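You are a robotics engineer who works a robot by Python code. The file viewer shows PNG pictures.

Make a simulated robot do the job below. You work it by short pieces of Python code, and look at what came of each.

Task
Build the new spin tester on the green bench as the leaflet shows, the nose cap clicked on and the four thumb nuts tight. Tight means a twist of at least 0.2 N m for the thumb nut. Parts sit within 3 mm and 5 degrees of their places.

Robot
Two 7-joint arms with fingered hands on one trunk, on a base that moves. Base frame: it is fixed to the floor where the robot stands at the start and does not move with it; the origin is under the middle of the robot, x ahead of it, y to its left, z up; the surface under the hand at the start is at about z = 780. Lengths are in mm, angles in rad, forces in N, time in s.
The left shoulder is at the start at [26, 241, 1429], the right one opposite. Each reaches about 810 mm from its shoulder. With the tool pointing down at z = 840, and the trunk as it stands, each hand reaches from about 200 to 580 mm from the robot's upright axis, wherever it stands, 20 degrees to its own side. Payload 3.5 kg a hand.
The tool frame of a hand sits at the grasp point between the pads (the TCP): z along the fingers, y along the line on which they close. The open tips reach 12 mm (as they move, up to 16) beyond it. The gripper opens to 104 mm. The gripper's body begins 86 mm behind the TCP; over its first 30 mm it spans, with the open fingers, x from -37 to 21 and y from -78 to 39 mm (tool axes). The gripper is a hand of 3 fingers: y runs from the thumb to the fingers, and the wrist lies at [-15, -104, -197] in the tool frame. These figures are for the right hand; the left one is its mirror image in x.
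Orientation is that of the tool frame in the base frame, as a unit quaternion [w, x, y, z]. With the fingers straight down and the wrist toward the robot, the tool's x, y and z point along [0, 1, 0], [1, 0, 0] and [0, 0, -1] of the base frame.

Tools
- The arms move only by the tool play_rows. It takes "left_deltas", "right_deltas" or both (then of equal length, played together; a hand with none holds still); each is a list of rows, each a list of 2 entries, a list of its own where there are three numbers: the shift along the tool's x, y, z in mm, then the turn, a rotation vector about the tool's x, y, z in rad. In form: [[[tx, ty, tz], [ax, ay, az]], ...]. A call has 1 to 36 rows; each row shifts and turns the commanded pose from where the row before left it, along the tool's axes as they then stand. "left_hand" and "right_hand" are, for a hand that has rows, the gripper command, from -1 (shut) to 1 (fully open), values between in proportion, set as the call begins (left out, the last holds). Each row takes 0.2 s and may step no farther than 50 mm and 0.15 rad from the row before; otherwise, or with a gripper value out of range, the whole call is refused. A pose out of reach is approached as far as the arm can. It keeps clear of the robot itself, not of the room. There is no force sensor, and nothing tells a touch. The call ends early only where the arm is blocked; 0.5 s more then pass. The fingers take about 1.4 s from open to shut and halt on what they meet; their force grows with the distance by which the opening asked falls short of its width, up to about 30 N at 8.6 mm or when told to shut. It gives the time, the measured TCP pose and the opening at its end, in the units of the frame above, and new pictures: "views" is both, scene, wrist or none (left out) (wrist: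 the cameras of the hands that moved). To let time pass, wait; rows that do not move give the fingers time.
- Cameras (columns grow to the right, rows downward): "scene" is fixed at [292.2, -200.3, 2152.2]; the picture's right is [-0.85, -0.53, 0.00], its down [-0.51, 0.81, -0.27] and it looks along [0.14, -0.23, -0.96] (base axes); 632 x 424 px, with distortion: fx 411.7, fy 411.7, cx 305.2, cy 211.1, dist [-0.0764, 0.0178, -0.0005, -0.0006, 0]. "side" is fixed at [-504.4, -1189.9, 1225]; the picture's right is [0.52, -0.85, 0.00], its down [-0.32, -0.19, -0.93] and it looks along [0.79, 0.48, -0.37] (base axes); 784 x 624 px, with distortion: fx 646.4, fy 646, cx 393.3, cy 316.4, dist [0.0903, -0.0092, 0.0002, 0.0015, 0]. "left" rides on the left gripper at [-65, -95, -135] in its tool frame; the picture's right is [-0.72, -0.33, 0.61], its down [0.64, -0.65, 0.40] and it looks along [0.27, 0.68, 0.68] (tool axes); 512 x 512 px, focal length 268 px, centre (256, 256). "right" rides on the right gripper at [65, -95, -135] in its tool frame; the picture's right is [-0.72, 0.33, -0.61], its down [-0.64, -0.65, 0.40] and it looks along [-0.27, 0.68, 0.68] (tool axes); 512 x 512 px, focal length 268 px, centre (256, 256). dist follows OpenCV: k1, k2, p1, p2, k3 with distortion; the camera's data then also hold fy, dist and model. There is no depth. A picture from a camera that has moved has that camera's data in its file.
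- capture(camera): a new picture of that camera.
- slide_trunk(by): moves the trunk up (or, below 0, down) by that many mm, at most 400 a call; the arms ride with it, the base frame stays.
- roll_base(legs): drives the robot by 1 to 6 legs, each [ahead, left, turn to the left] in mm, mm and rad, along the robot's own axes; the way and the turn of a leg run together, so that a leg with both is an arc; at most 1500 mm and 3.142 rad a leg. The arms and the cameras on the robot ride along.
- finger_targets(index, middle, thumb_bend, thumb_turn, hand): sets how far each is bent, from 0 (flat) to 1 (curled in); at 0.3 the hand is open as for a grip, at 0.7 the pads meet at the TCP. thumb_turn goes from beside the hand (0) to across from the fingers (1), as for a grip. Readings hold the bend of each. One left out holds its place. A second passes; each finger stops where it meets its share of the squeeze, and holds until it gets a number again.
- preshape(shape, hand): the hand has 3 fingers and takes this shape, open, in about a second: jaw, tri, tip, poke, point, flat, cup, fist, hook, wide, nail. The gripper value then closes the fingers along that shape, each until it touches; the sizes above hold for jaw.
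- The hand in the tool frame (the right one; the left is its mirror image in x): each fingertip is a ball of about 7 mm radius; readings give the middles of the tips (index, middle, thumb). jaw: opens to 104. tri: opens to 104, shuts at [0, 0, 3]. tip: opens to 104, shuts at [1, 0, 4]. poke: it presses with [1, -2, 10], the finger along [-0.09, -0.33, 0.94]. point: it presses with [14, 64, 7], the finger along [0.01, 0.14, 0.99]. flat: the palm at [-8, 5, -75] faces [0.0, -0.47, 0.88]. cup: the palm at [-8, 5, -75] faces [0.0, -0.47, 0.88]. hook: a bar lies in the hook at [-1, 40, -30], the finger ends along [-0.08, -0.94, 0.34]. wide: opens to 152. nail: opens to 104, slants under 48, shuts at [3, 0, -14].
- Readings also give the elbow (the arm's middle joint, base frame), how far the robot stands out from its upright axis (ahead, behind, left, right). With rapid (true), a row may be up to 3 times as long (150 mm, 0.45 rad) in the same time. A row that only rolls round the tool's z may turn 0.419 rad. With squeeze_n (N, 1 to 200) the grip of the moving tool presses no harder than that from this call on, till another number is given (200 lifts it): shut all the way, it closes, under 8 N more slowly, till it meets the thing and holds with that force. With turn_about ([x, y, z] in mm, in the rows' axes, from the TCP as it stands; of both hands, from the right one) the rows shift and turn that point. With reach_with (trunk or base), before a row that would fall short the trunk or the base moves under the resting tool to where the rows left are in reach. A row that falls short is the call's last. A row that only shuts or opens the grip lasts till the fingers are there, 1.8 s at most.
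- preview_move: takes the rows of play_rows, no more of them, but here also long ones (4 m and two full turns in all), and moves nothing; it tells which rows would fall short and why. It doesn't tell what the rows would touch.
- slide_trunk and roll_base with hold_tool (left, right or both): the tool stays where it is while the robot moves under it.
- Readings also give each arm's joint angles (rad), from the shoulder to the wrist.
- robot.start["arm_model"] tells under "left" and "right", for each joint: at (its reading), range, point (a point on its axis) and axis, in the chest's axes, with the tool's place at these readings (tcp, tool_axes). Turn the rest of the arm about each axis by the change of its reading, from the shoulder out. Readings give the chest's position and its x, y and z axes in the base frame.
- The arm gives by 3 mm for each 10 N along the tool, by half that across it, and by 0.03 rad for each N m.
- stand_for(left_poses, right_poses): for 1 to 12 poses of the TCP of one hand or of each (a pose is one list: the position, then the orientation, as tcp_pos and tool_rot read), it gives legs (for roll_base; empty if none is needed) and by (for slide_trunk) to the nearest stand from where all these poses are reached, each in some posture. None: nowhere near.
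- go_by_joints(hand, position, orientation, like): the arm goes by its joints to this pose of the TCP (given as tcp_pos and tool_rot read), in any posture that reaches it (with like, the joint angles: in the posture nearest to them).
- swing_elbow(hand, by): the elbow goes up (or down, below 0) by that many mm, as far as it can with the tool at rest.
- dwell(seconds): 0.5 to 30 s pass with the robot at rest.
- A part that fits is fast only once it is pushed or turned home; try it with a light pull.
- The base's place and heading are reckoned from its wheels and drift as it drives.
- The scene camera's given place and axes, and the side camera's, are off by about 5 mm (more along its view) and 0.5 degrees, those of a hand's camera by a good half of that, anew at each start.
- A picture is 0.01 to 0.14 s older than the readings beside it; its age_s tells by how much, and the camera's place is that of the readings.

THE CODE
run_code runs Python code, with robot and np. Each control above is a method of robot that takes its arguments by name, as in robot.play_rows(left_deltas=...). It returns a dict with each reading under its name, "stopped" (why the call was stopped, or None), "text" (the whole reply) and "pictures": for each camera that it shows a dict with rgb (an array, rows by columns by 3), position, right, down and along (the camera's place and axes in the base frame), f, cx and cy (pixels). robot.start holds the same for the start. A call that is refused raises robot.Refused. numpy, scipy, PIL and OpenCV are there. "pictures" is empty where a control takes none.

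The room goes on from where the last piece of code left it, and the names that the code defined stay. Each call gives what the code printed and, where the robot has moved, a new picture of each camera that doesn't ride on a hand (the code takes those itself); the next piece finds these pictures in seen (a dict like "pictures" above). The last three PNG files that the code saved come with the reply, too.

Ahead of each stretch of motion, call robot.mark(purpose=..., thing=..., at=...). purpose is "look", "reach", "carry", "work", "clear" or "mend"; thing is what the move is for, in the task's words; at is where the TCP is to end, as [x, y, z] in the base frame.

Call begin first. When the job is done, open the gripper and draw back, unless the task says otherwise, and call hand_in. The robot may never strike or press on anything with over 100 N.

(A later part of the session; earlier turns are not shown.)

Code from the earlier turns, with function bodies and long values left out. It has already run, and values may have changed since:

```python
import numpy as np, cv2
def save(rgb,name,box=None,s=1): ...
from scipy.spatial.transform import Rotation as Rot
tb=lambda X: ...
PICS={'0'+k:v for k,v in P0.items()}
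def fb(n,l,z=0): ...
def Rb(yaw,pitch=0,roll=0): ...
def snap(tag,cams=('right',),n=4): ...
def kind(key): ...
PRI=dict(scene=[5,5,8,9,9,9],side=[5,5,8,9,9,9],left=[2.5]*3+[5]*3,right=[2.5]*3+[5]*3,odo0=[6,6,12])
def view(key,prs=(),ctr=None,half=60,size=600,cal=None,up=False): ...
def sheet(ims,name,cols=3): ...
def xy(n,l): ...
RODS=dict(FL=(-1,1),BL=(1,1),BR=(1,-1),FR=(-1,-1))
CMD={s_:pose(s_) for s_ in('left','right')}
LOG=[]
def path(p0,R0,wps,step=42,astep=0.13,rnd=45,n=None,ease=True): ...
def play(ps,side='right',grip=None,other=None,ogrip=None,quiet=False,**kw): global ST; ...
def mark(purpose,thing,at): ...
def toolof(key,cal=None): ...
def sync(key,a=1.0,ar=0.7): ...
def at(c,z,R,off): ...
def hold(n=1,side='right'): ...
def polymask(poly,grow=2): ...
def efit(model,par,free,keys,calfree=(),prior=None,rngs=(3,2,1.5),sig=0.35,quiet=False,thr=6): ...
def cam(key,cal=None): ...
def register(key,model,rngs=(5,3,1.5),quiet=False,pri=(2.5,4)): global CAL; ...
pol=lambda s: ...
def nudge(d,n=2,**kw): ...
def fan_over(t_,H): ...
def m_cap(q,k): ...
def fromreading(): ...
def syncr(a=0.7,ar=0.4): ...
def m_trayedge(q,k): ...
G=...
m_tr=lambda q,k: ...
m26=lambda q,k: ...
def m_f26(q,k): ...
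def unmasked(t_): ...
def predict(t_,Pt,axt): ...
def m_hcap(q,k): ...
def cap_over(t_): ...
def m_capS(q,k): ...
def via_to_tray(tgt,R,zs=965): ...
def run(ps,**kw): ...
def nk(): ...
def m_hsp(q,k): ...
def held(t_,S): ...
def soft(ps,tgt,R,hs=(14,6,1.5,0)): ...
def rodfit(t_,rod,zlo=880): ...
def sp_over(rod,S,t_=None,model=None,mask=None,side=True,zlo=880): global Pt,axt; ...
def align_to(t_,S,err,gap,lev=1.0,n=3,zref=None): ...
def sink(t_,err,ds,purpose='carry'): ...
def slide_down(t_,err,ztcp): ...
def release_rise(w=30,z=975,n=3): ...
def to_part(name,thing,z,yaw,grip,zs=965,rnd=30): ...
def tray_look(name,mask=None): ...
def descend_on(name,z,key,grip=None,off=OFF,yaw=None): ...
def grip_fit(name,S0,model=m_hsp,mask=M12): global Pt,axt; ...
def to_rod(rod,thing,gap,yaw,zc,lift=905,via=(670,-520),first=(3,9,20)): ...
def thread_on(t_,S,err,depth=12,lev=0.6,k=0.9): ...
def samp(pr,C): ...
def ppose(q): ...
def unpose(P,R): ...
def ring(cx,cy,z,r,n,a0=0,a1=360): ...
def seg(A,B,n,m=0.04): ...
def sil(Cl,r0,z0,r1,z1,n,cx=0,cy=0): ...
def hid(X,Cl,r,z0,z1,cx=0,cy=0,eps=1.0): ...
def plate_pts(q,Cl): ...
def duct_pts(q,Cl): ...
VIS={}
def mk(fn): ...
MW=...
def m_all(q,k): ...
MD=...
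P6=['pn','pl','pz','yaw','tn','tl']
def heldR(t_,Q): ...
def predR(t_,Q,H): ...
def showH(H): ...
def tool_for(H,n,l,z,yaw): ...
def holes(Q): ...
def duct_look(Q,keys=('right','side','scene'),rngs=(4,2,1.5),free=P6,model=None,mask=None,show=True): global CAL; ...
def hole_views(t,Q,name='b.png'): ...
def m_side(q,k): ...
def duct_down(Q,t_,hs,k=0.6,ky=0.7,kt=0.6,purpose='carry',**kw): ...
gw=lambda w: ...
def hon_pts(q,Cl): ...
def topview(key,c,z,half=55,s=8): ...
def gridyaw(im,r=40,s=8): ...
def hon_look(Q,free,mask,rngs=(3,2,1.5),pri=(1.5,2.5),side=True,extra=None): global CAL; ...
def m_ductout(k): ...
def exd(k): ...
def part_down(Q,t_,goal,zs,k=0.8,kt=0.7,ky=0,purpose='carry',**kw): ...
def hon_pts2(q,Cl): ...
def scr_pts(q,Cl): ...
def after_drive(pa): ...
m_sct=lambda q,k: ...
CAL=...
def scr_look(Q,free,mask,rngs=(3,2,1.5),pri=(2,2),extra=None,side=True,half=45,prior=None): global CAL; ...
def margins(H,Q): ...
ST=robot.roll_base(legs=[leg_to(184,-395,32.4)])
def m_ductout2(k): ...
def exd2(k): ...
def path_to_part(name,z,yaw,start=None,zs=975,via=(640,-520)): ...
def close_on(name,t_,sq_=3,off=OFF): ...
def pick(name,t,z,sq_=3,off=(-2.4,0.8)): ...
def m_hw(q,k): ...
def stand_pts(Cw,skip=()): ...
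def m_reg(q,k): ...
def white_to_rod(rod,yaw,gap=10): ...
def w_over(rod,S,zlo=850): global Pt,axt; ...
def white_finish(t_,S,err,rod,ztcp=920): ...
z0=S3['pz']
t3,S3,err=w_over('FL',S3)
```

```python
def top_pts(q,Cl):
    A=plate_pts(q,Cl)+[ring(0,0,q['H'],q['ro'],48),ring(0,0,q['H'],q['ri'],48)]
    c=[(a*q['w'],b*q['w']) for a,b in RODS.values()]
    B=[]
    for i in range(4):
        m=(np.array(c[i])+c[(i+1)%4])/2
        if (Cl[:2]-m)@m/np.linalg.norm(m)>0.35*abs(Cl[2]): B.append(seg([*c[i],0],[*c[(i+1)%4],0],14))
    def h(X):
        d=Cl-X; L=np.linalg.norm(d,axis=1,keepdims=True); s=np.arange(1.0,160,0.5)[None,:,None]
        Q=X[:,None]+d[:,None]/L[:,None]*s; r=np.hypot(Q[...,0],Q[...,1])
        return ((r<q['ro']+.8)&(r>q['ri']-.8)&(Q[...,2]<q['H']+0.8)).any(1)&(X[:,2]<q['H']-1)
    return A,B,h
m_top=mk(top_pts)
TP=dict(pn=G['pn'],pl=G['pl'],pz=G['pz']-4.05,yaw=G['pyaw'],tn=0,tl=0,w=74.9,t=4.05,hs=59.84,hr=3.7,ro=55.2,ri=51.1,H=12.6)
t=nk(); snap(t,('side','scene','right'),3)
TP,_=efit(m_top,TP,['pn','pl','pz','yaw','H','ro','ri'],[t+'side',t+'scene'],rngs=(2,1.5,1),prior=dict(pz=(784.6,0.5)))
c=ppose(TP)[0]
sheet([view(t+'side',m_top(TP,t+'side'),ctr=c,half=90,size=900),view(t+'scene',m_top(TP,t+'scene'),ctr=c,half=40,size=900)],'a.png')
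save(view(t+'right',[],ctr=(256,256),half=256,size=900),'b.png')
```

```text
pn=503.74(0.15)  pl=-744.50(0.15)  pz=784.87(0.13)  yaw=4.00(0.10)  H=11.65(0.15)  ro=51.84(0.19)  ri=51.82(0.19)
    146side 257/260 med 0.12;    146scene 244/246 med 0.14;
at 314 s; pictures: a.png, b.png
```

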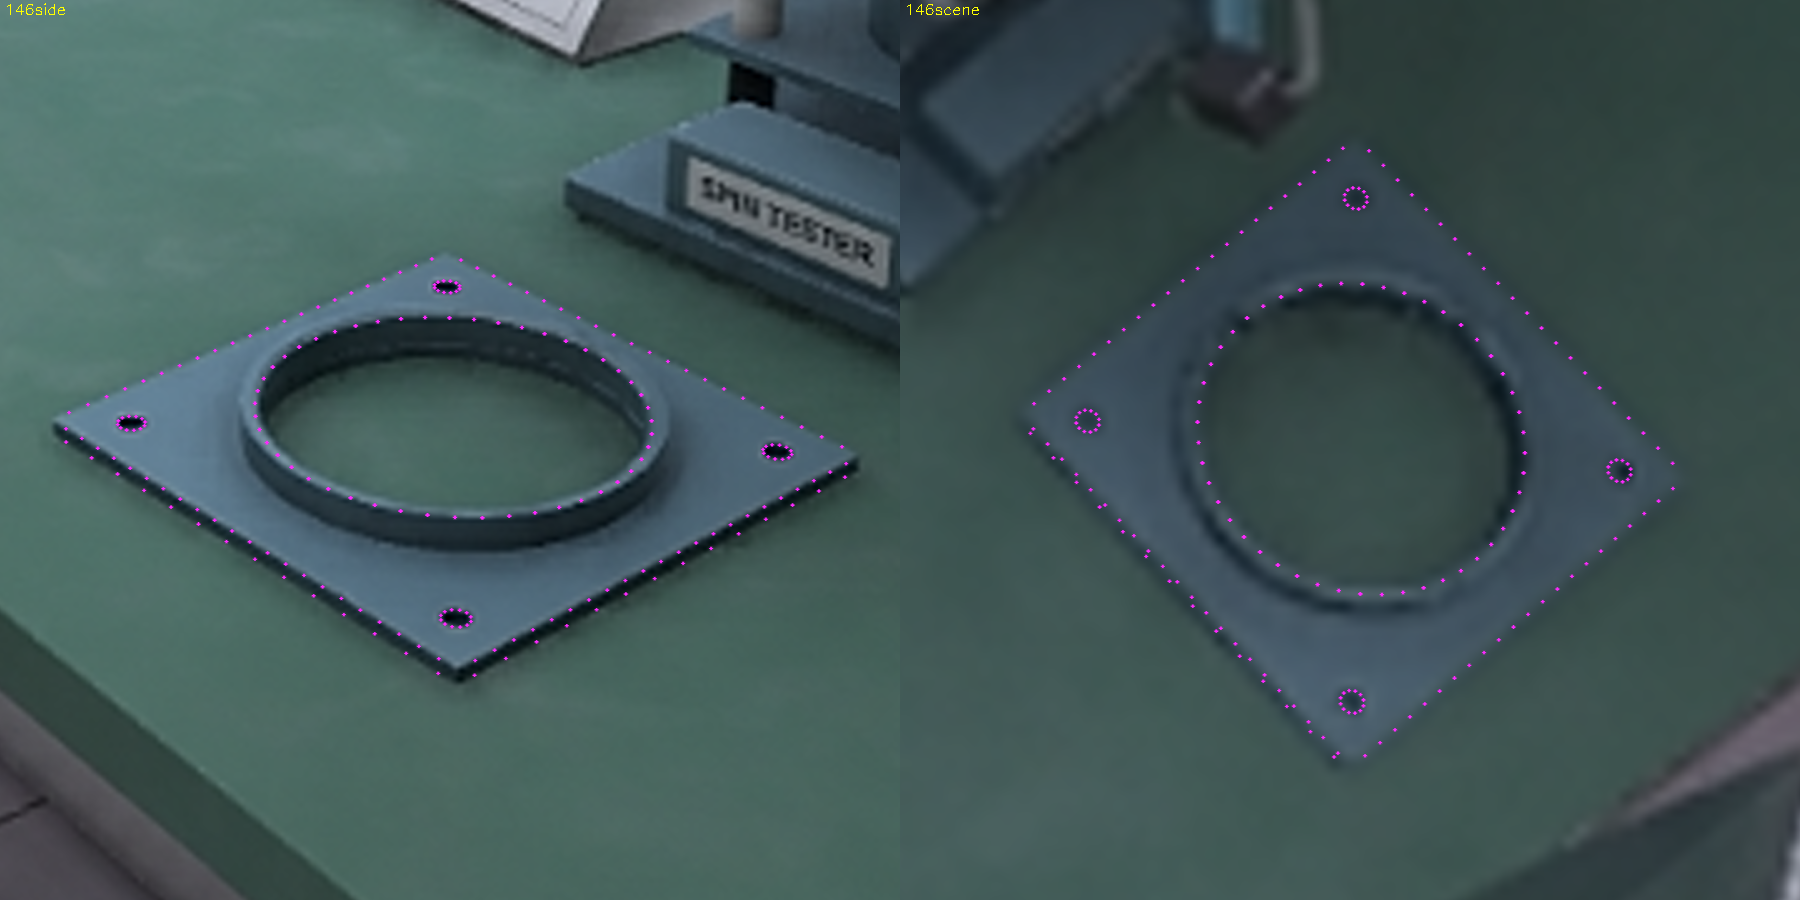

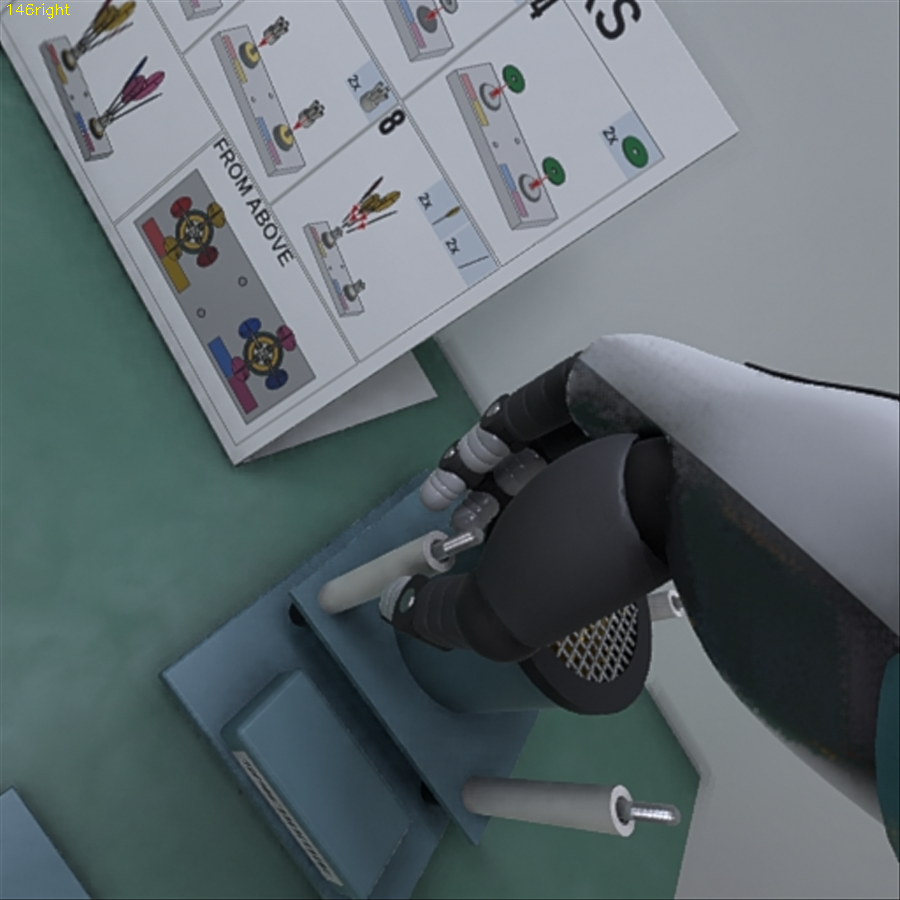

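```python
for i,(s,c,st) in enumerate(LOG):
    if s=='right' and st['right_width']>95 and st['right_shape']=='wide':
        print(i,st['clock'],tb(c[0]).round(1),tb(np.array(st['right_tcp_pos'])).round(1),st['right_width'],st['right_fingertips'])
def top_pts(q,Cl):
    a=np.degrees(np.arctan2(Cl[1],Cl[0])); D=np.linalg.norm(Cl[:2]); da=np.degrees(np.arccos(min(1,q['ro']/D)))-12
    A=plate_pts(q,Cl); B=[]
    if da>10: B+=[ring(0,0,q['H'],q['ro'],16,a-da,a+da),ring(0,0,q['t'],q['ro'],16,a-da,a+da)]
    B+=[ring(0,0,q['H'],q['ri'],40)]
    c=[(a*q['w'],b*q['w']) for a,b in RODS.values()]
    for i in range(4):
        m=(np.array(c[i])+c[(i+1)%4])/2
        if (Cl[:2]-m)@m/np.linalg.norm(m)>0.45*abs(Cl[2]): A.append(seg([*c[i],0],[*c[(i+1)%4],0],14))
    def h(X):
        d=Cl-X; L=np.linalg.norm(d,axis=1,keepdims=True); s=np.arange(1.0,160,0.5)[None,:,None]
        Q=X[:,None]+d[:,None]/L[:,None]*s; r=np.hypot(Q[...,0],Q[...,1])
        return ((r<q['ro']+.8)&(r>q['ri']-.8)&(Q[...,2]<q['H']+0.8)).any(1)
    return A,B,h
for k in [k for k in VIS if k[0]=='top_pts']: del VIS[k]
# fix the sample counts per picture so that they cannot change inside a fit
_TPC={}
def m_top(q,k):
    P,R=ppose(q); Cl=R.T@(cam(k,q.get('_cal'))['position']-P)
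    if k not in _TPC: _TPC[k]=Cl.copy()
    A,B,h=top_pts(q,_TPC[k]); cat=lambda L,i:np.concatenate([x[i] for x in L])
    XA,TA=cat(A,0),cat(A,1)
    if ('top_pts',k) not in VIS: VIS['top_pts',k]=~h(XA)
    v=VIS['top_pts',k]; X=np.r_[XA[v],cat(B,0)]; T=np.r_[TA[v],cat(B,1)]
    return [('p',X@R.T+P,T@R.T)]
TP=dict(TP,ro=55.3,ri=51.2,H=12.2)
TP,_=efit(m_top,TP,['pn','pl','pz','yaw','H','ro','ri','w'],[t+'side'],rngs=(1.5,1,1),prior=dict(pz=(784.6,0.5),pn=(503.75,.2),pl=(-744.45,.2)))
sheet([view(t+'side',m_top(TP,t+'side'),ctr=c if 0 else ppose(TP)[0],half=90,size=1200)],'a.png')
```

```text
79 170.7 [ 520.4 -511.   854. ] [ 521.9 -510.1  848.5] 123.7 [[6.9, 68.5, -2.0], [-11.2, 67.5, -1.8], [0.2, -69.8, -4.0]]
80 172.2 [ 518.7 -510.3  853.7] [ 522.2 -509.2  849.8] 104.3 [[7.0, 58.6, 3.4], [-10.9, 54.5, 3.9], [0.2, -59.0, 3.1]]
81 174.0 [ 519.3 -510.   889.9] [ 521.8 -511.4  883.5] 96.7 [[7.0, 58.6, 3.4], [-11.3, 54.1, 3.4], [0.2, -59.0, 3.1]]
82 179.0 [ 756.  -722.5 1024. ] [ 758.1 -722.2 1018.5] 97.7 [[5.8, 56.3, 4.4], [-11.6, 56.3, 4.3], [-0.5, -57.4, 1.6]]
84 182.0 [ 751.4 -724.8  999.1] [ 755.1 -726.1  995.1] 120.2 [[6.4, 67.4, -1.8], [-11.1, 65.3, 1.6], [-0.4, -65.8, -1.9]]
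85 183.0 [ 753.1 -726.6  998.4] [ 754.8 -726.1  995.2] 108.0 [[6.6, 61.0, 2.2], [-10.6, 53.9, 3.7], [1.0, -64.8, -1.1]]
86 184.1 [ 757.8 -725.3 1002.8] [ 760.5 -725.3  996.9] 100.1 [[5.3, 57.0, 1.7], [-10.8, 52.6, 2.8], [0.7, -59.3, 1.0]]
87 185.4 [ 757.9 -724.6  986.9] [ 759.9 -723.2  985.4] 95.9 [[6.0, 57.5, 1.5], [-10.8, 52.6, 2.8], [0.7, -59.3, 1.0]]
88 186.9 [ 757.9 -724.8  892.3] [ 768.3 -721.7  960.4] 105.7 [[6.1, 59.8, 2.5], [-11.7, 54.2, 3.9], [1.8, -58.3, 1.1]]
90 190.0 [ 756.4 -718.9  965.7] [ 759.  -720.1  961.6] 96.2 [[6.4, 60.4, 2.0], [-11.5, 54.9, 4.3], [5.3, -56.4, 2.0]]
91 191.7 [ 756.2 -719.6  923.3] [ 759.3 -718.8  920.6] 96.4 [[6.0, 60.9, 1.0], [-11.5, 54.9, 4.3], [4.1, -56.4, 2.9]]
92 193.0 [ 756.  -719.   906.6] [ 758.6 -718.2  902.7] 96.8 [[6.0, 60.9, 1.0], [-13.2, 55.0, 3.8], [4.1, -56.4, 2.9]]
93 194.5 [ 755.8 -718.5  885.6] [ 757.6 -717.8  883.2] 96.4 [[6.0, 60.9, 1.0], [-12.2, 55.7, 4.4], [3.8, -54.1, 2.0]]
94 196.3 [ 755.  -718.4  886.6] [ 757.4 -717.8  881.8] 126.5 [[6.5, 69.8, -4.2], [-11.0, 70.5, -3.5], [0.0, -70.4, -4.4]]
95 197.6 [ 755.  -718.4  955. ] [ 757.4 -717.6  952.5] 126.4 [[6.5, 69.8, -4.2], [-11.0, 70.5, -3.5], [0.0, -70.4, -4.4]]
107 218.1 [ 473.2 -255.5  905. ] [ 475.5 -256.4  901.1] 126.1 [[5.9, 69.1, -4.5], [-11.0, 70.4, -3.5], [-0.3, -70.3, -3.9]]
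108 222.0 [473.   44.1 808. ] [475.2  45.8 804.6] 122.3 [[6.4, 66.9, -3.2], [-10.4, 68.1, -0.7], [0.1, -68.2, -3.7]]
109 222.9 [472.2  44.1 793. ] [478.4  43.6 791.2] 122.3 [[5.2, 66.3, -3.2], [-10.4, 68.1, -0.7], [-0.1, -68.7, -3.5]]
110 224.3 [473.4  43.2 792.7] [477.8  45.3 791.2] 103.6 [[5.9, 58.4, 2.5], [-11.3, 57.9, 3.8], [-1.6, -61.9, 0.6]]
111 225.0 [473.3  43.2 791.6] [478.2  45.4 791. ] 103.0 [[5.8, 58.3, 3.1], [-10.7, 57.4, 4.2], [-1.7, -61.8, 0.0]]
112 226.1 [473.3  43.2 791.6] [477.9  45.2 790.8] 104.0 [[5.7, 59.3, 2.1], [-11.1, 58.1, 4.4], [0.0, -62.8, 1.6]]
113 228.2 [473.3  43.2 819.6] [478.5  43.1 817.7] 102.7 [[5.5, 57.7, 2.6], [-11.1, 58.1, 4.4], [0.8, -63.0, 1.3]]
114 230.1 [473.3  43.2 903.6] [477.1  43.2 903.5] 102.6 [[5.5, 57.7, 2.6], [-11.1, 58.1, 4.4], [0.8, -63.0, 1.3]]
115 237.1 [ 757.4 -723.3  926.3] [ 760.  -724.5  922.4] 102.7 [[5.5, 57.7, 2.6], [-11.1, 58.1, 4.4], [0.8, -63.0, 1.3]]
116 238.3 [ 757.7 -722.9  916.3] [ 760.8 -723.9  914.4] 103.1 [[5.4, 59.3, 2.8], [-11.1, 58.1, 4.4], [0.8, -63.0, 1.3]]
117 239.6 [ 758.4 -722.5  916.6] [ 759.2 -724.2  912.2] 123.7 [[6.4, 68.1, -2.8], [-10.4, 68.1, -2.5], [0.3, -69.0, -2.7]]
118 240.5 [ 758.1 -722.5  958. ] [ 759.  -724.4  954.5] 123.7 [[6.4, 68.1, -2.8], [-10.4, 68.1, -2.5], [0.2, -69.5, -4.2]]
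pn=503.79(0.15)  pl=-744.46(0.15)  pz=784.77(0.14)  yaw=4.04(0.11)  H=13.23(0.19)  ro=55.12(0.24)  ri=50.75(0.20)  w=74.80(0.11)
    146side 236/236 med 0.11;
at 314 s; pictures: a.png
```

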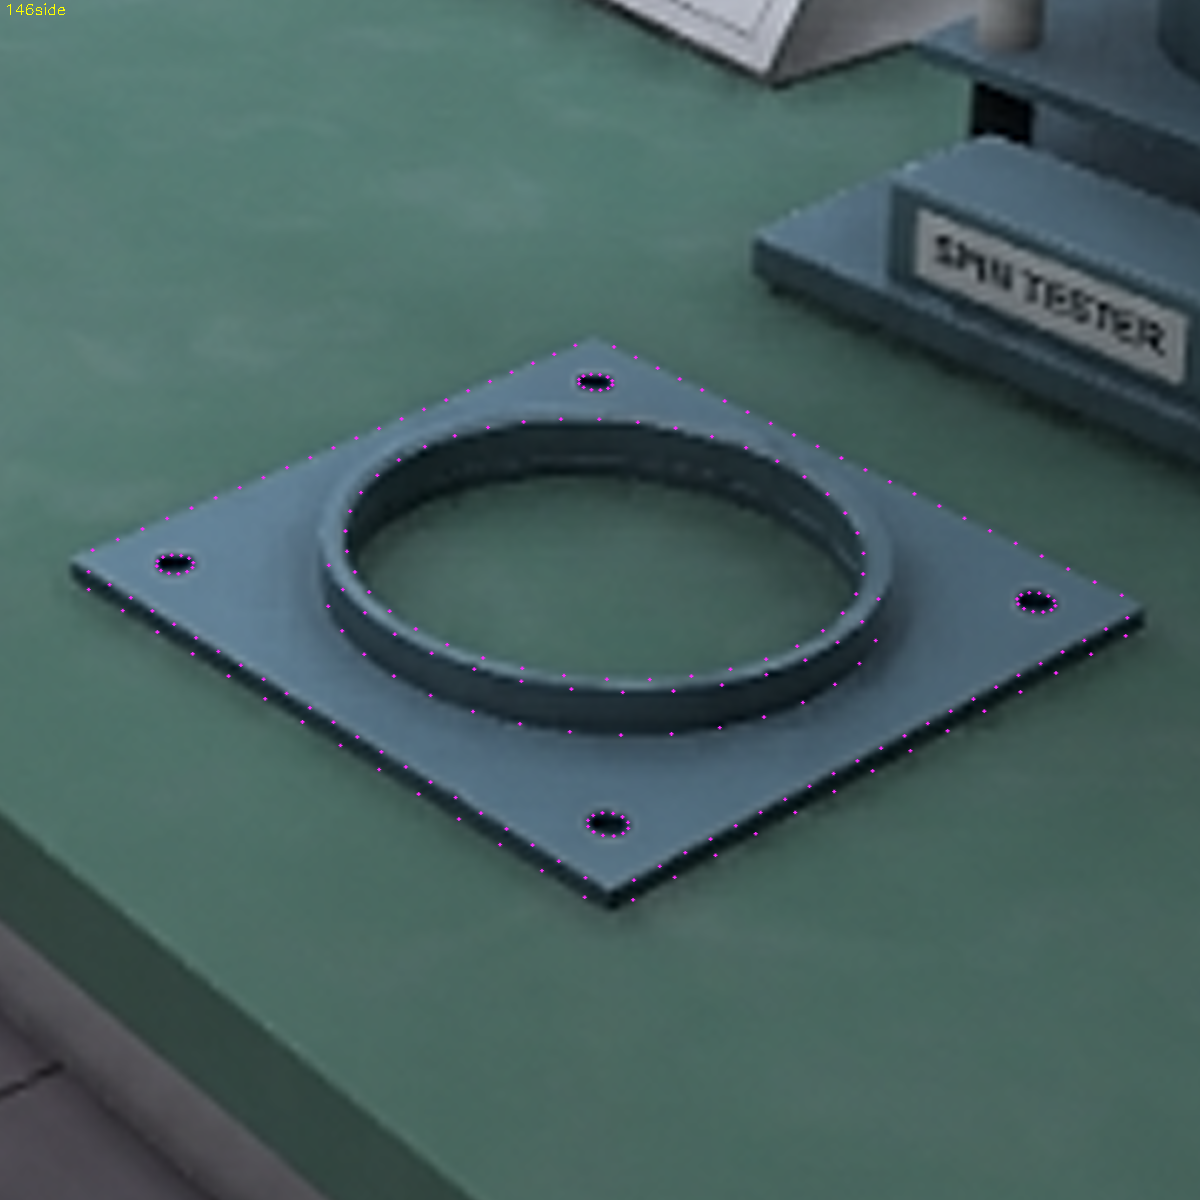

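```python
THING='top plate'
TP=dict(TP,H=13.1,ro=55.1,ri=50.9,w=74.9)
Rg=Rb(4.0); Rg=Rg@Rot.from_rotvec([-0.015,0,0]).as_matrix()
print('thumb z',(Rg@[0,-62,1.3])[2],'finger z',(Rg@[0,58,3.3])[2])
OFFT=(-1.3,-1.5)
tgt=at(xy(TP['pn'],TP['pl']),816,Rg,OFFT); p0,R0=CMD['right']
ps=soft(path(p0,R0,[(np.r_[p0[:2],972],R0),(fb(575,-715,965),Rb(10)),(tgt+fb(5,3,55),Rg),(tgt+[0,0,14],Rg)],step=44,rnd=30),tgt,Rg,(6,1.5,0))
for p,R in ps: print(tb(p).round(0),end=' ')
assert (Rg@[0,-62,0])[2]<0
mark('reach',THING,tgt); run(ps,grip=gw(124))
```

```text
thumb z -2.229818878134509 finger z -2.4296613815938564
[ 690. -669.  939.] [ 671. -676.  970.] [ 632. -692.  968.] [ 593. -708.  965.] [ 560. -721.  944.] [ 537. -730.  910.] [ 515. -738.  875.] [ 507. -742.  845.] [ 505. -743.  830.] [ 505. -743.  822.] [ 505. -743.  818.] [ 505. -743.  816.] right t=316.9 at [ 508.4 -740.9  811.8] yaw 3.7 meas-cmd [ 3.2   2.16 -4.22] rot [ 1.86 -3.25 -4.61] w=123.9 q=[-0.859, 0.264, 0.319, 1.562, 0.311, -0.159, 0.323] chest z 1421.2 stopped=None
at 317 s; pictures: scene, side
```

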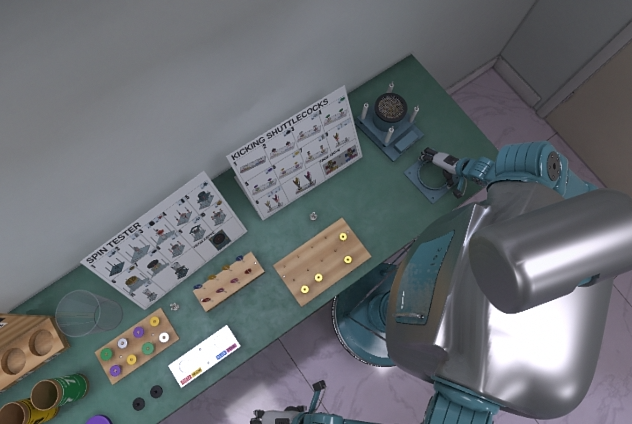

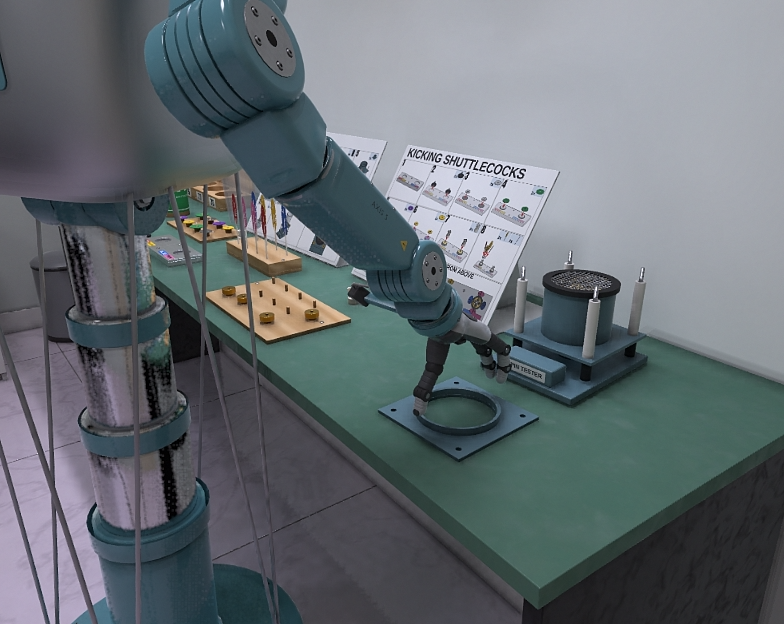

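```python
t=nk(); snap(t,('right','side'),3)
im=view(t+'right',m_top(TP,t+'right'),ctr=(256,256),half=256,size=1024)
mm=cv2.resize(MW.astype(np.uint8),(1024,1024),interpolation=cv2.INTER_NEAREST); im2=im.copy()
cs,_=cv2.findContours(mm,cv2.RETR_LIST,cv2.CHAIN_APPROX_SIMPLE); cv2.drawContours(im2,cs,-1,(0,255,0),1)
mm=cv2.resize(MD.astype(np.uint8),(1024,1024),interpolation=cv2.INTER_NEAREST)
cs,_=cv2.findContours(mm,cv2.RETR_LIST,cv2.CHAIN_APPROX_SIMPLE); cv2.drawContours(im2,cs,-1,(255,255,0),1)
save(im2,'a.png'); print(ST['right_fingertips'])
```

```text
[[6.5, 67.7, -2.8], [-11.9, 69.0, -1.6], [0.2, -69.7, -4.8]]
at 317 s; pictures: a.png
```

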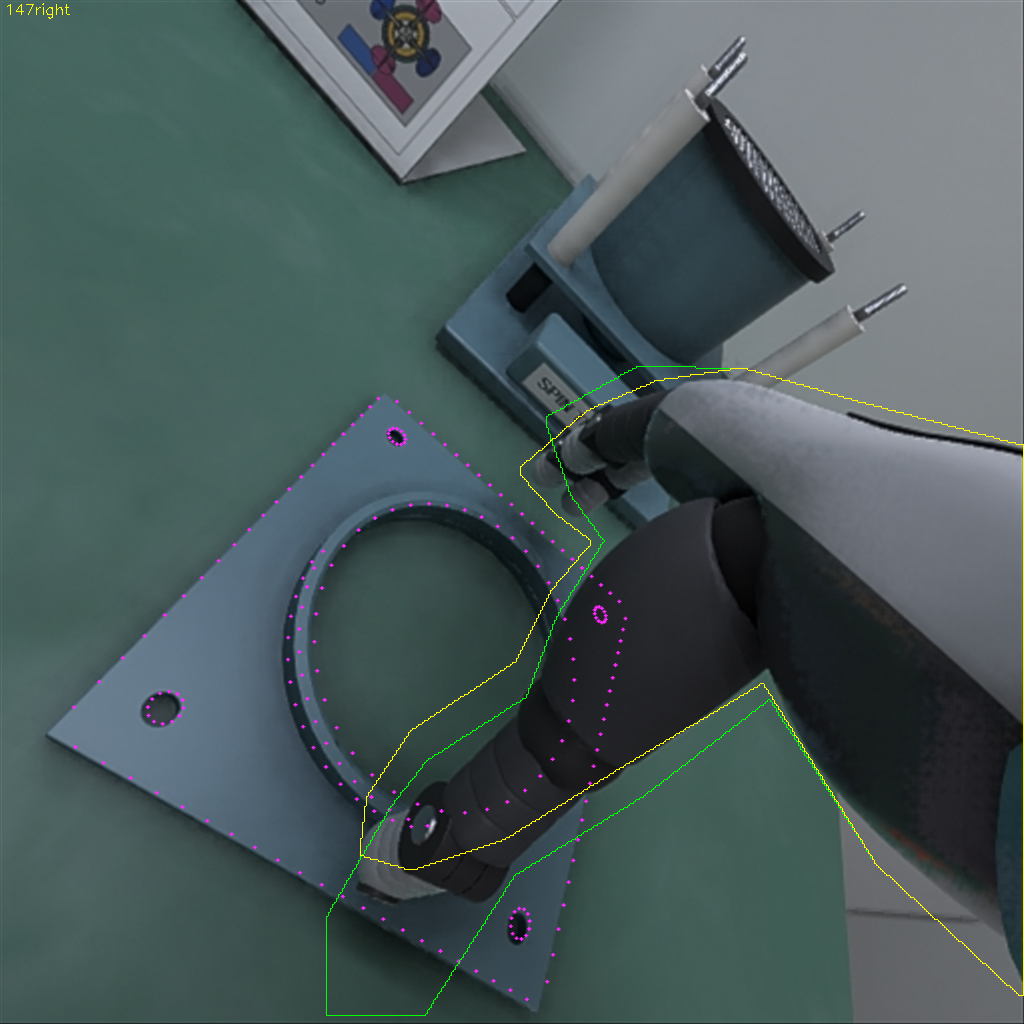

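```python
MT=polymask([(1024,440),(850,405),(740,372),(680,378),(590,415),(525,455),(525,485),(575,520),(600,530),(550,610),(520,690),(440,775),(400,788),(355,830),(352,895),(400,908),(495,908),(520,850),(640,770),(770,680),(880,870),(1024,1000)],3)
PICS[t+'right']['mask']=MT
def m_tpreg(q,k): return m_top(dict(TP,_cal=q.get('_cal')),k)+m_reg(q,k)
register(t+'right',m_tpreg,rngs=(4,2,1.5))
TP2,_=efit(m_top,TP,['H','ro','ri','w','hr','pz'],[t+'right',t+'side'],rngs=(1.5,1),prior=dict(pz=(784.7,.5)))
T,R=toolof(t+'right'); print('ring centre in tool',R.T@(ppose(TP)[0]+[0,0,T[2]-TP['pz']]-T),'tilt',tb(R[:,2])*1000)
save(view(t+'right',m_tpreg(G,t+'right'),ctr=(256,256),half=256,size=1024),'a.png')
```

```text
147right 357/478 med 0.26;
e [ 0.85 -0.75  0.6  -1.25  0.98  3.56] tcp [ 506.64 -743.1   815.93]
H=13.26(0.16)  ro=55.42(0.07)  ri=50.85(0.12)  w=74.74(0.05)  hr=3.68(0.07)  pz=784.80(0.07)
    147right 140/208 med 0.20;    147side 228/236 med 0.12;
ring centre in tool [-1.16 -2.94 -0.05] tilt [  16.15    1.14 -999.87]
at 317 s; pictures: a.png
```

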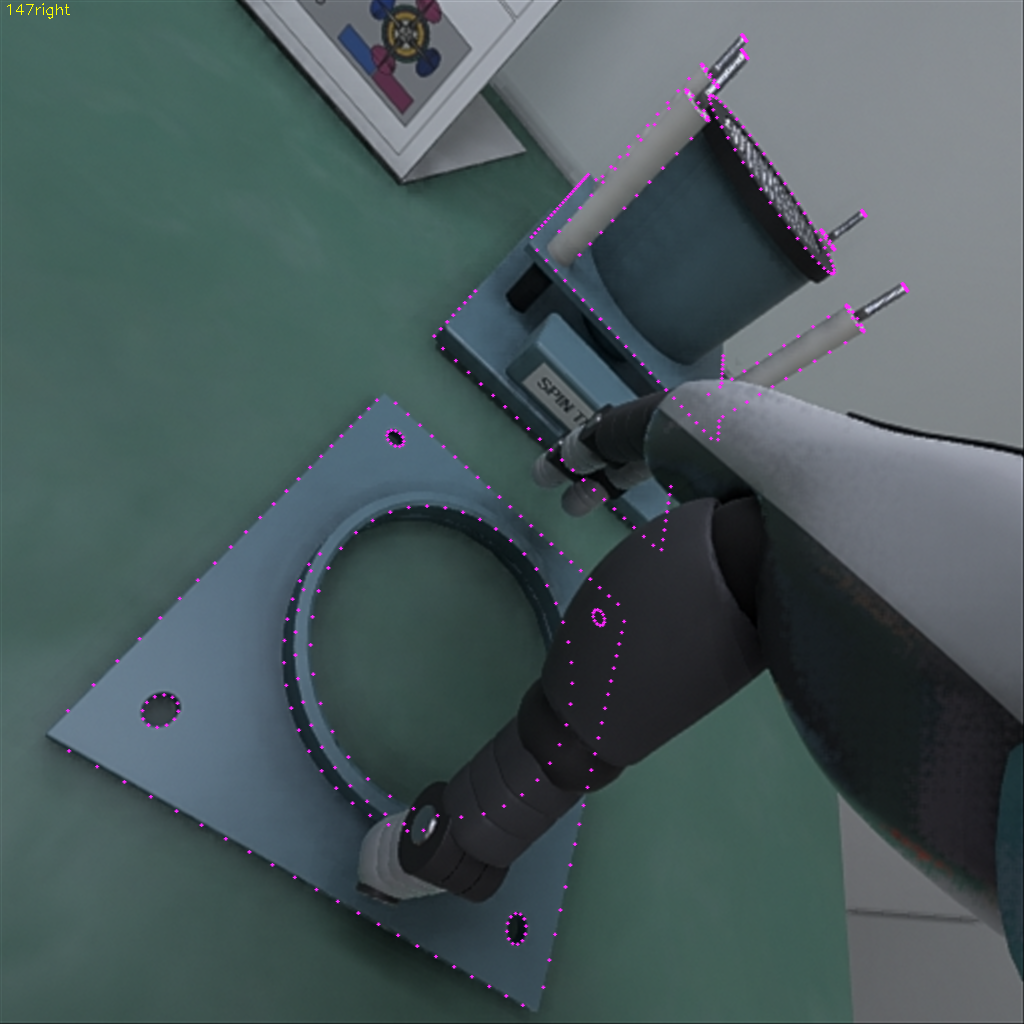

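```python
TP=dict(TP,H=13.2,ro=55.3,ri=50.9,w=74.78,pz=784.8)
sync(t+'right',1,1); p0,R0=CMD['right']; OFFT=(-1.3,-0.8)
tgt=at(xy(TP['pn'],TP['pl']),798.3,Rg,OFFT); h=p0[2]-tgt[2]; d=np.r_[(p0-tgt)[:2],0]
mark('reach',THING,tgt)
play([(tgt+[0,0,h*f]+d*g,Rg) for f,g in((0.7,0.4),(0.38,0.1),(0.12,0.1),(0,0.1))])
t=nk(); snap(t,('right','side'),3); PICS[t+'right']['mask']=MT
register(t+'right',m_tpreg,rngs=(4,2,1.5))
T,R=toolof(t+'right'); print('ring centre in tool',R.T@(ppose(TP)[0]+[0,0,T[2]-TP['pz']]-T),'tilt',tb(R[:,2])*1000)
print('closed tips above plate',[round((T+R@f)[2]-788.85,1) for f in([6,59,3],[-11,59,3.8],[0,-61,1.5])])
sheet([view(t+'right',m_tpreg(G,t+'right'),ctr=(256,300),half=210,size=900),view(t+'side',[],ctr=ppose(TP)[0],half=70,size=900)],'a.png')
```

```text
right t=318.0 at [ 504.11 -742.04  792.8 ] yaw 3.7 meas-cmd [-0.6   1.06 -5.51] rot [ 3.56 -4.3  -4.59] w=123.9 q=[-0.815, 0.265, 0.293, 1.468, 0.309, -0.105, 0.316] chest z 1421.2 stopped=None

    148right 349/478 med 0.29;
e [ 1.54 -0.9   1.84  0.52  0.74  4.54] tcp [ 503.78 -743.3   797.53]
ring centre in tool [-1.15 -0.07 -0.  ] tilt [  17.08    0.53 -999.85]
closed tips above plate [np.float64(6.7), np.float64(5.9), np.float64(6.1)]
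at 318 s; pictures: scene, side, a.png
```

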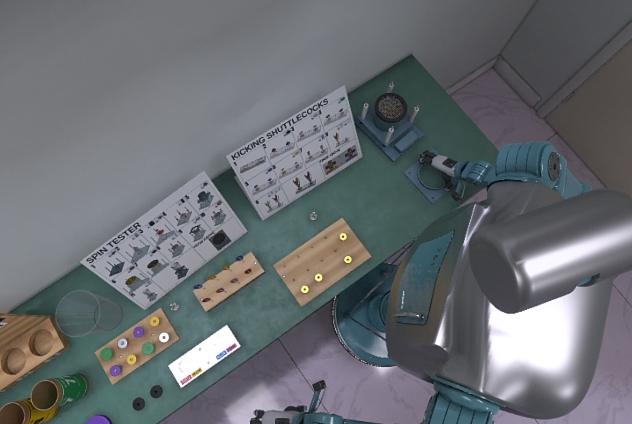

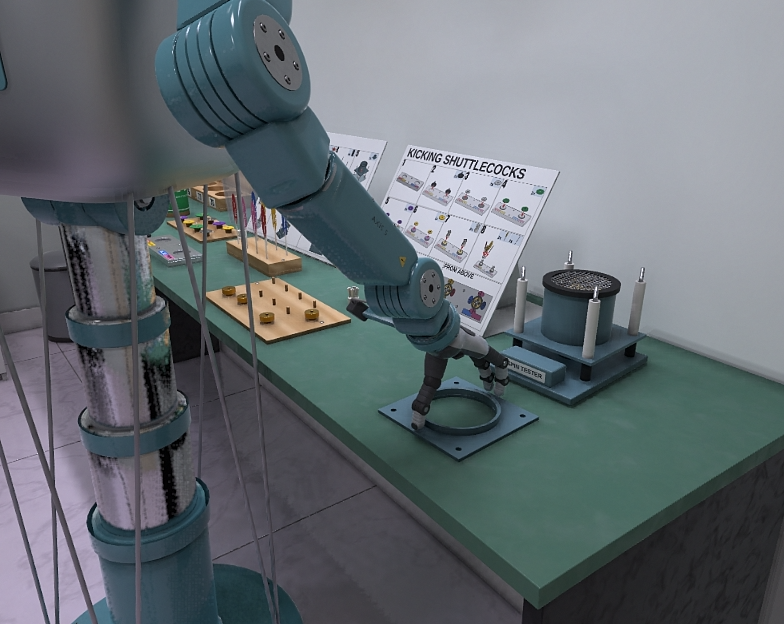

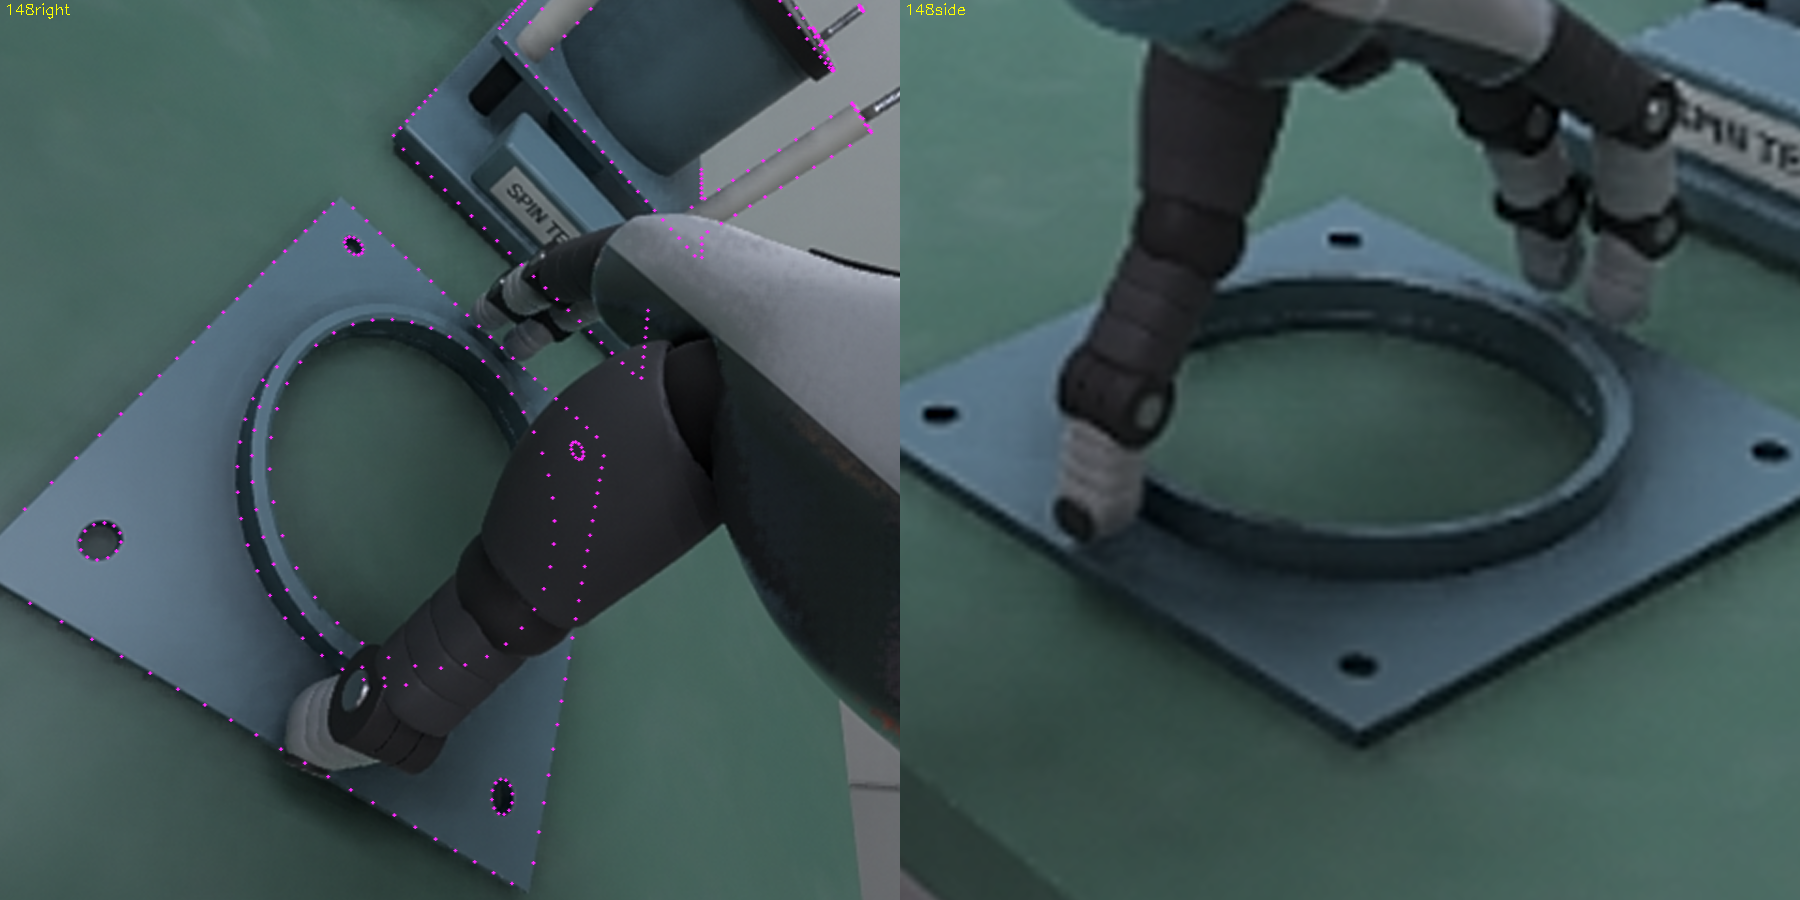

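```python
play(hold(1),grip=-1,squeeze_n=7); print(ST['right_fingertips'])
```

```text
right t=319.4 at [ 504.11 -740.74  794.1 ] yaw 3.7 meas-cmd [-0.61  2.36 -4.21] rot [ 1.86 -3.25 -4.61] w=107.3 q=[-0.819, 0.264, 0.295, 1.473, 0.307, -0.106, 0.316] chest z 1421.2 stopped=None
[[5.7, 61.1, 2.0], [-10.8, 61.5, 3.0], [0.4, -62.4, 1.5]]
at 319 s; pictures: scene, side
```

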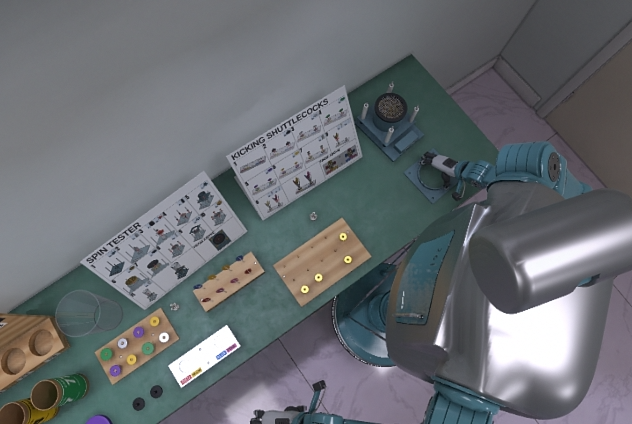

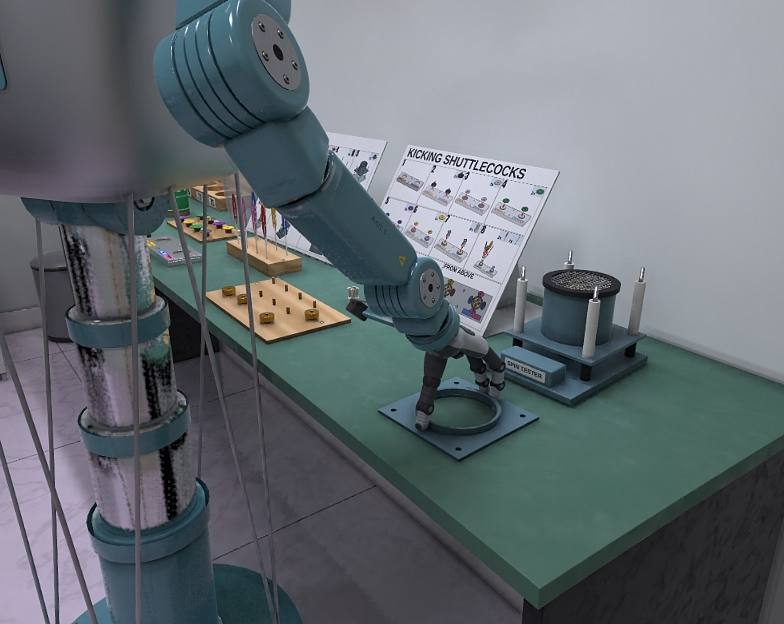

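```python
def top_look(Q,free=P6,reg=True,mask=None,rngs=(4,2,1.5),side=True,prior=None):
    global CAL
    t=nk(); snap(t,('right','side'),3); PICS[t+'right']['mask']=MT2 if mask is None else mask
    keys=[t+'right']+([t+'side'] if side else [])
    Q,_=efit(m_top,Q,free,keys,rngs=rngs,quiet=True,prior=prior)
    PRI['e_'+t+'right']=[1.5]*3+[3]*3
    m=(lambda q,k:m_top(q,k)+(m_reg(G,k) if kind(k)=='right' else [])) if reg else m_top
    Q,CAL=efit(m,Q,free,keys,calfree=['e_'+t+'right'],rngs=(3,2,1.5,1),prior=prior)
    print(CAL['e_'+t+'right'],tb(toolof(t+'right')[0])); H=heldR(t,Q); print('in tool',H[0],H[1][:,2]*1000); margins(H,Q); c=ppose(Q)[0]
    sheet([view(t+'right',m(Q,t+'right'),ctr=(256,256),half=256,size=900),view(t+'side',m(Q,t+'side'),ctr=c+[0,0,10],half=85,size=900)],'a.png')
    return t,Q,H
MT2=MT|MD
t,Q,H=top_look(TP,free=['pn','pl','yaw','tn','tl'],prior=dict(tn=(0,5),tl=(0,5)))
```

```text
pn=503.81(0.12)  pl=-744.46(0.11)  yaw=4.08(0.06)  tn=0.80(1.14)  tl=0.71(1.23)
    149right 345/478 med 0.27;    149side 223/236 med 0.15;
[ 0.95 -0.29  1.31 -0.22  2.01  3.89] [ 503.35 -743.53  798.61]
in tool [-0.95  0.15 13.81] [   0.09   18.43 -999.83]
tip centres below the top: [0.3, 1.3, 2.0]
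at 319 s; pictures: a.png
```

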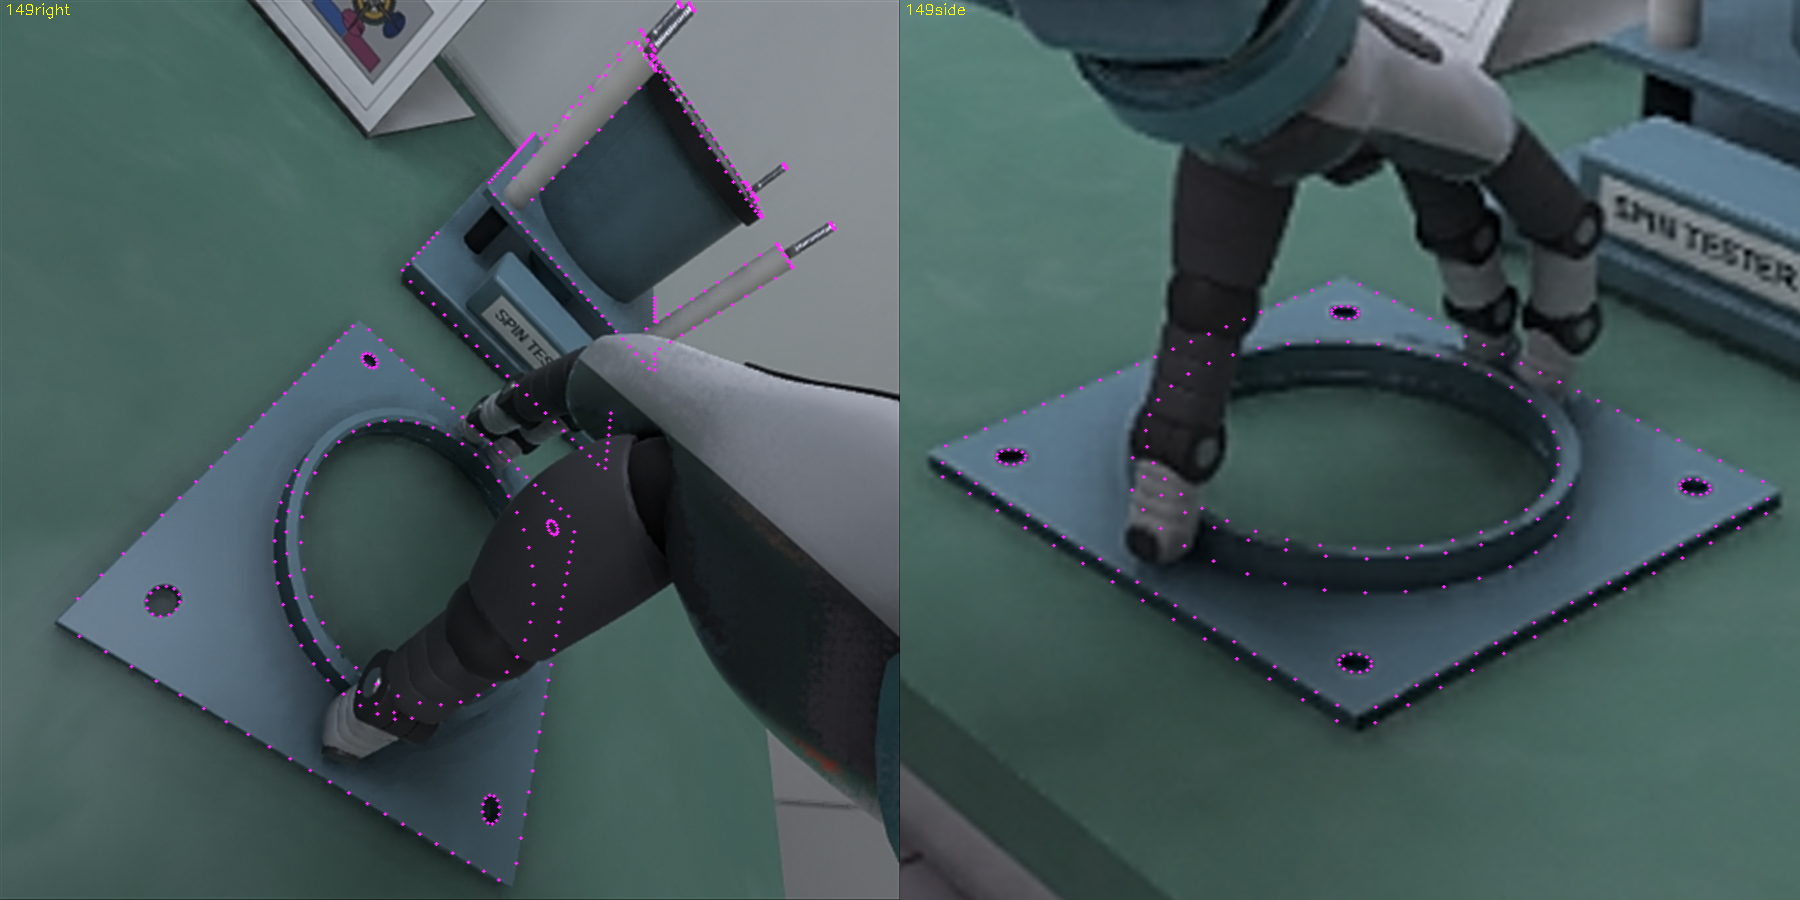

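```python
p0,R0=CMD['right']; mark('carry',THING,p0+[0,0,14])
play([(p0+[0,0,h],R0) for h in (0.8,1.8,3.2,5.5,9,14)]); print(ST['right_fingertips'])
```

```text
right t=321.1 at [ 504.29 -741.96  807.9 ] yaw 3.7 meas-cmd [-0.42  1.14 -4.41] rot [ 1.86 -3.25 -4.61] w=106.1 q=[-0.853, 0.262, 0.314, 1.541, 0.311, -0.143, 0.321] chest z 1421.2 stopped=None
[[6.5, 60.0, 1.9], [-10.6, 59.7, 3.2], [0.4, -62.4, 1.5]]
at 321 s; pictures: scene, side
```

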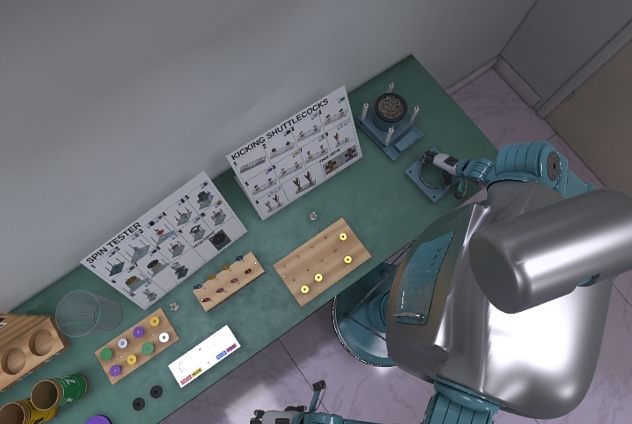

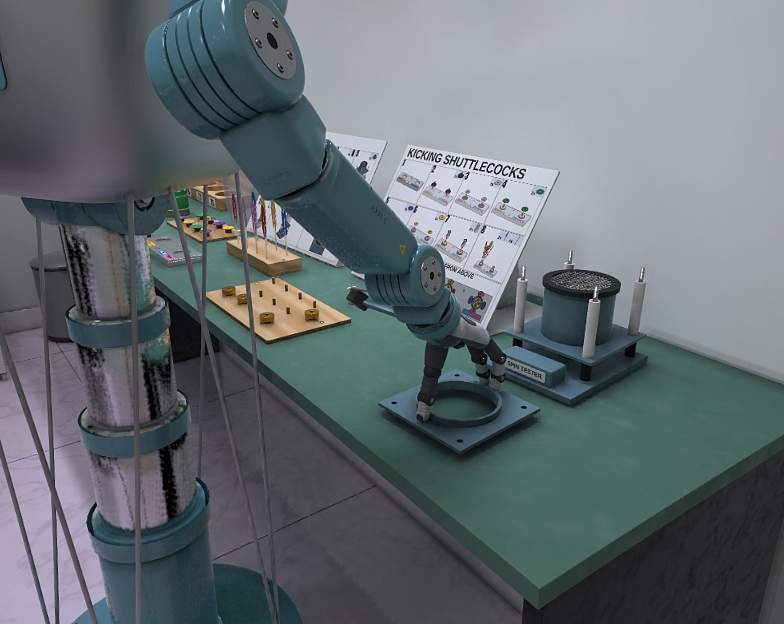

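```python
dz=fromreading()[0][2]-toolof(t+'right')[0][2]; print(dz)
t,Q,H=top_look(dict(Q,pz=Q['pz']+dz-0.5),rngs=(6,4,2))
```

```text
12.905085560545217
pn=504.79(0.23)  pl=-744.65(0.21)  pz=796.17(0.17)  yaw=4.36(0.07)  tn=-8.23(1.27)  tl=1.57(1.31)
    150right 337/478 med 0.22;    150side 220/236 med 0.16;
[ 1.37  0.01  1.28 -1.43 -0.68  1.39] [ 504.38 -743.5   810.95]
in tool [-1.2   0.07 14.79] [   3.46    9.71 -999.95]
tip centres below the top: [-0.3, 1.1, 0.5]
at 321 s; pictures: a.png
```

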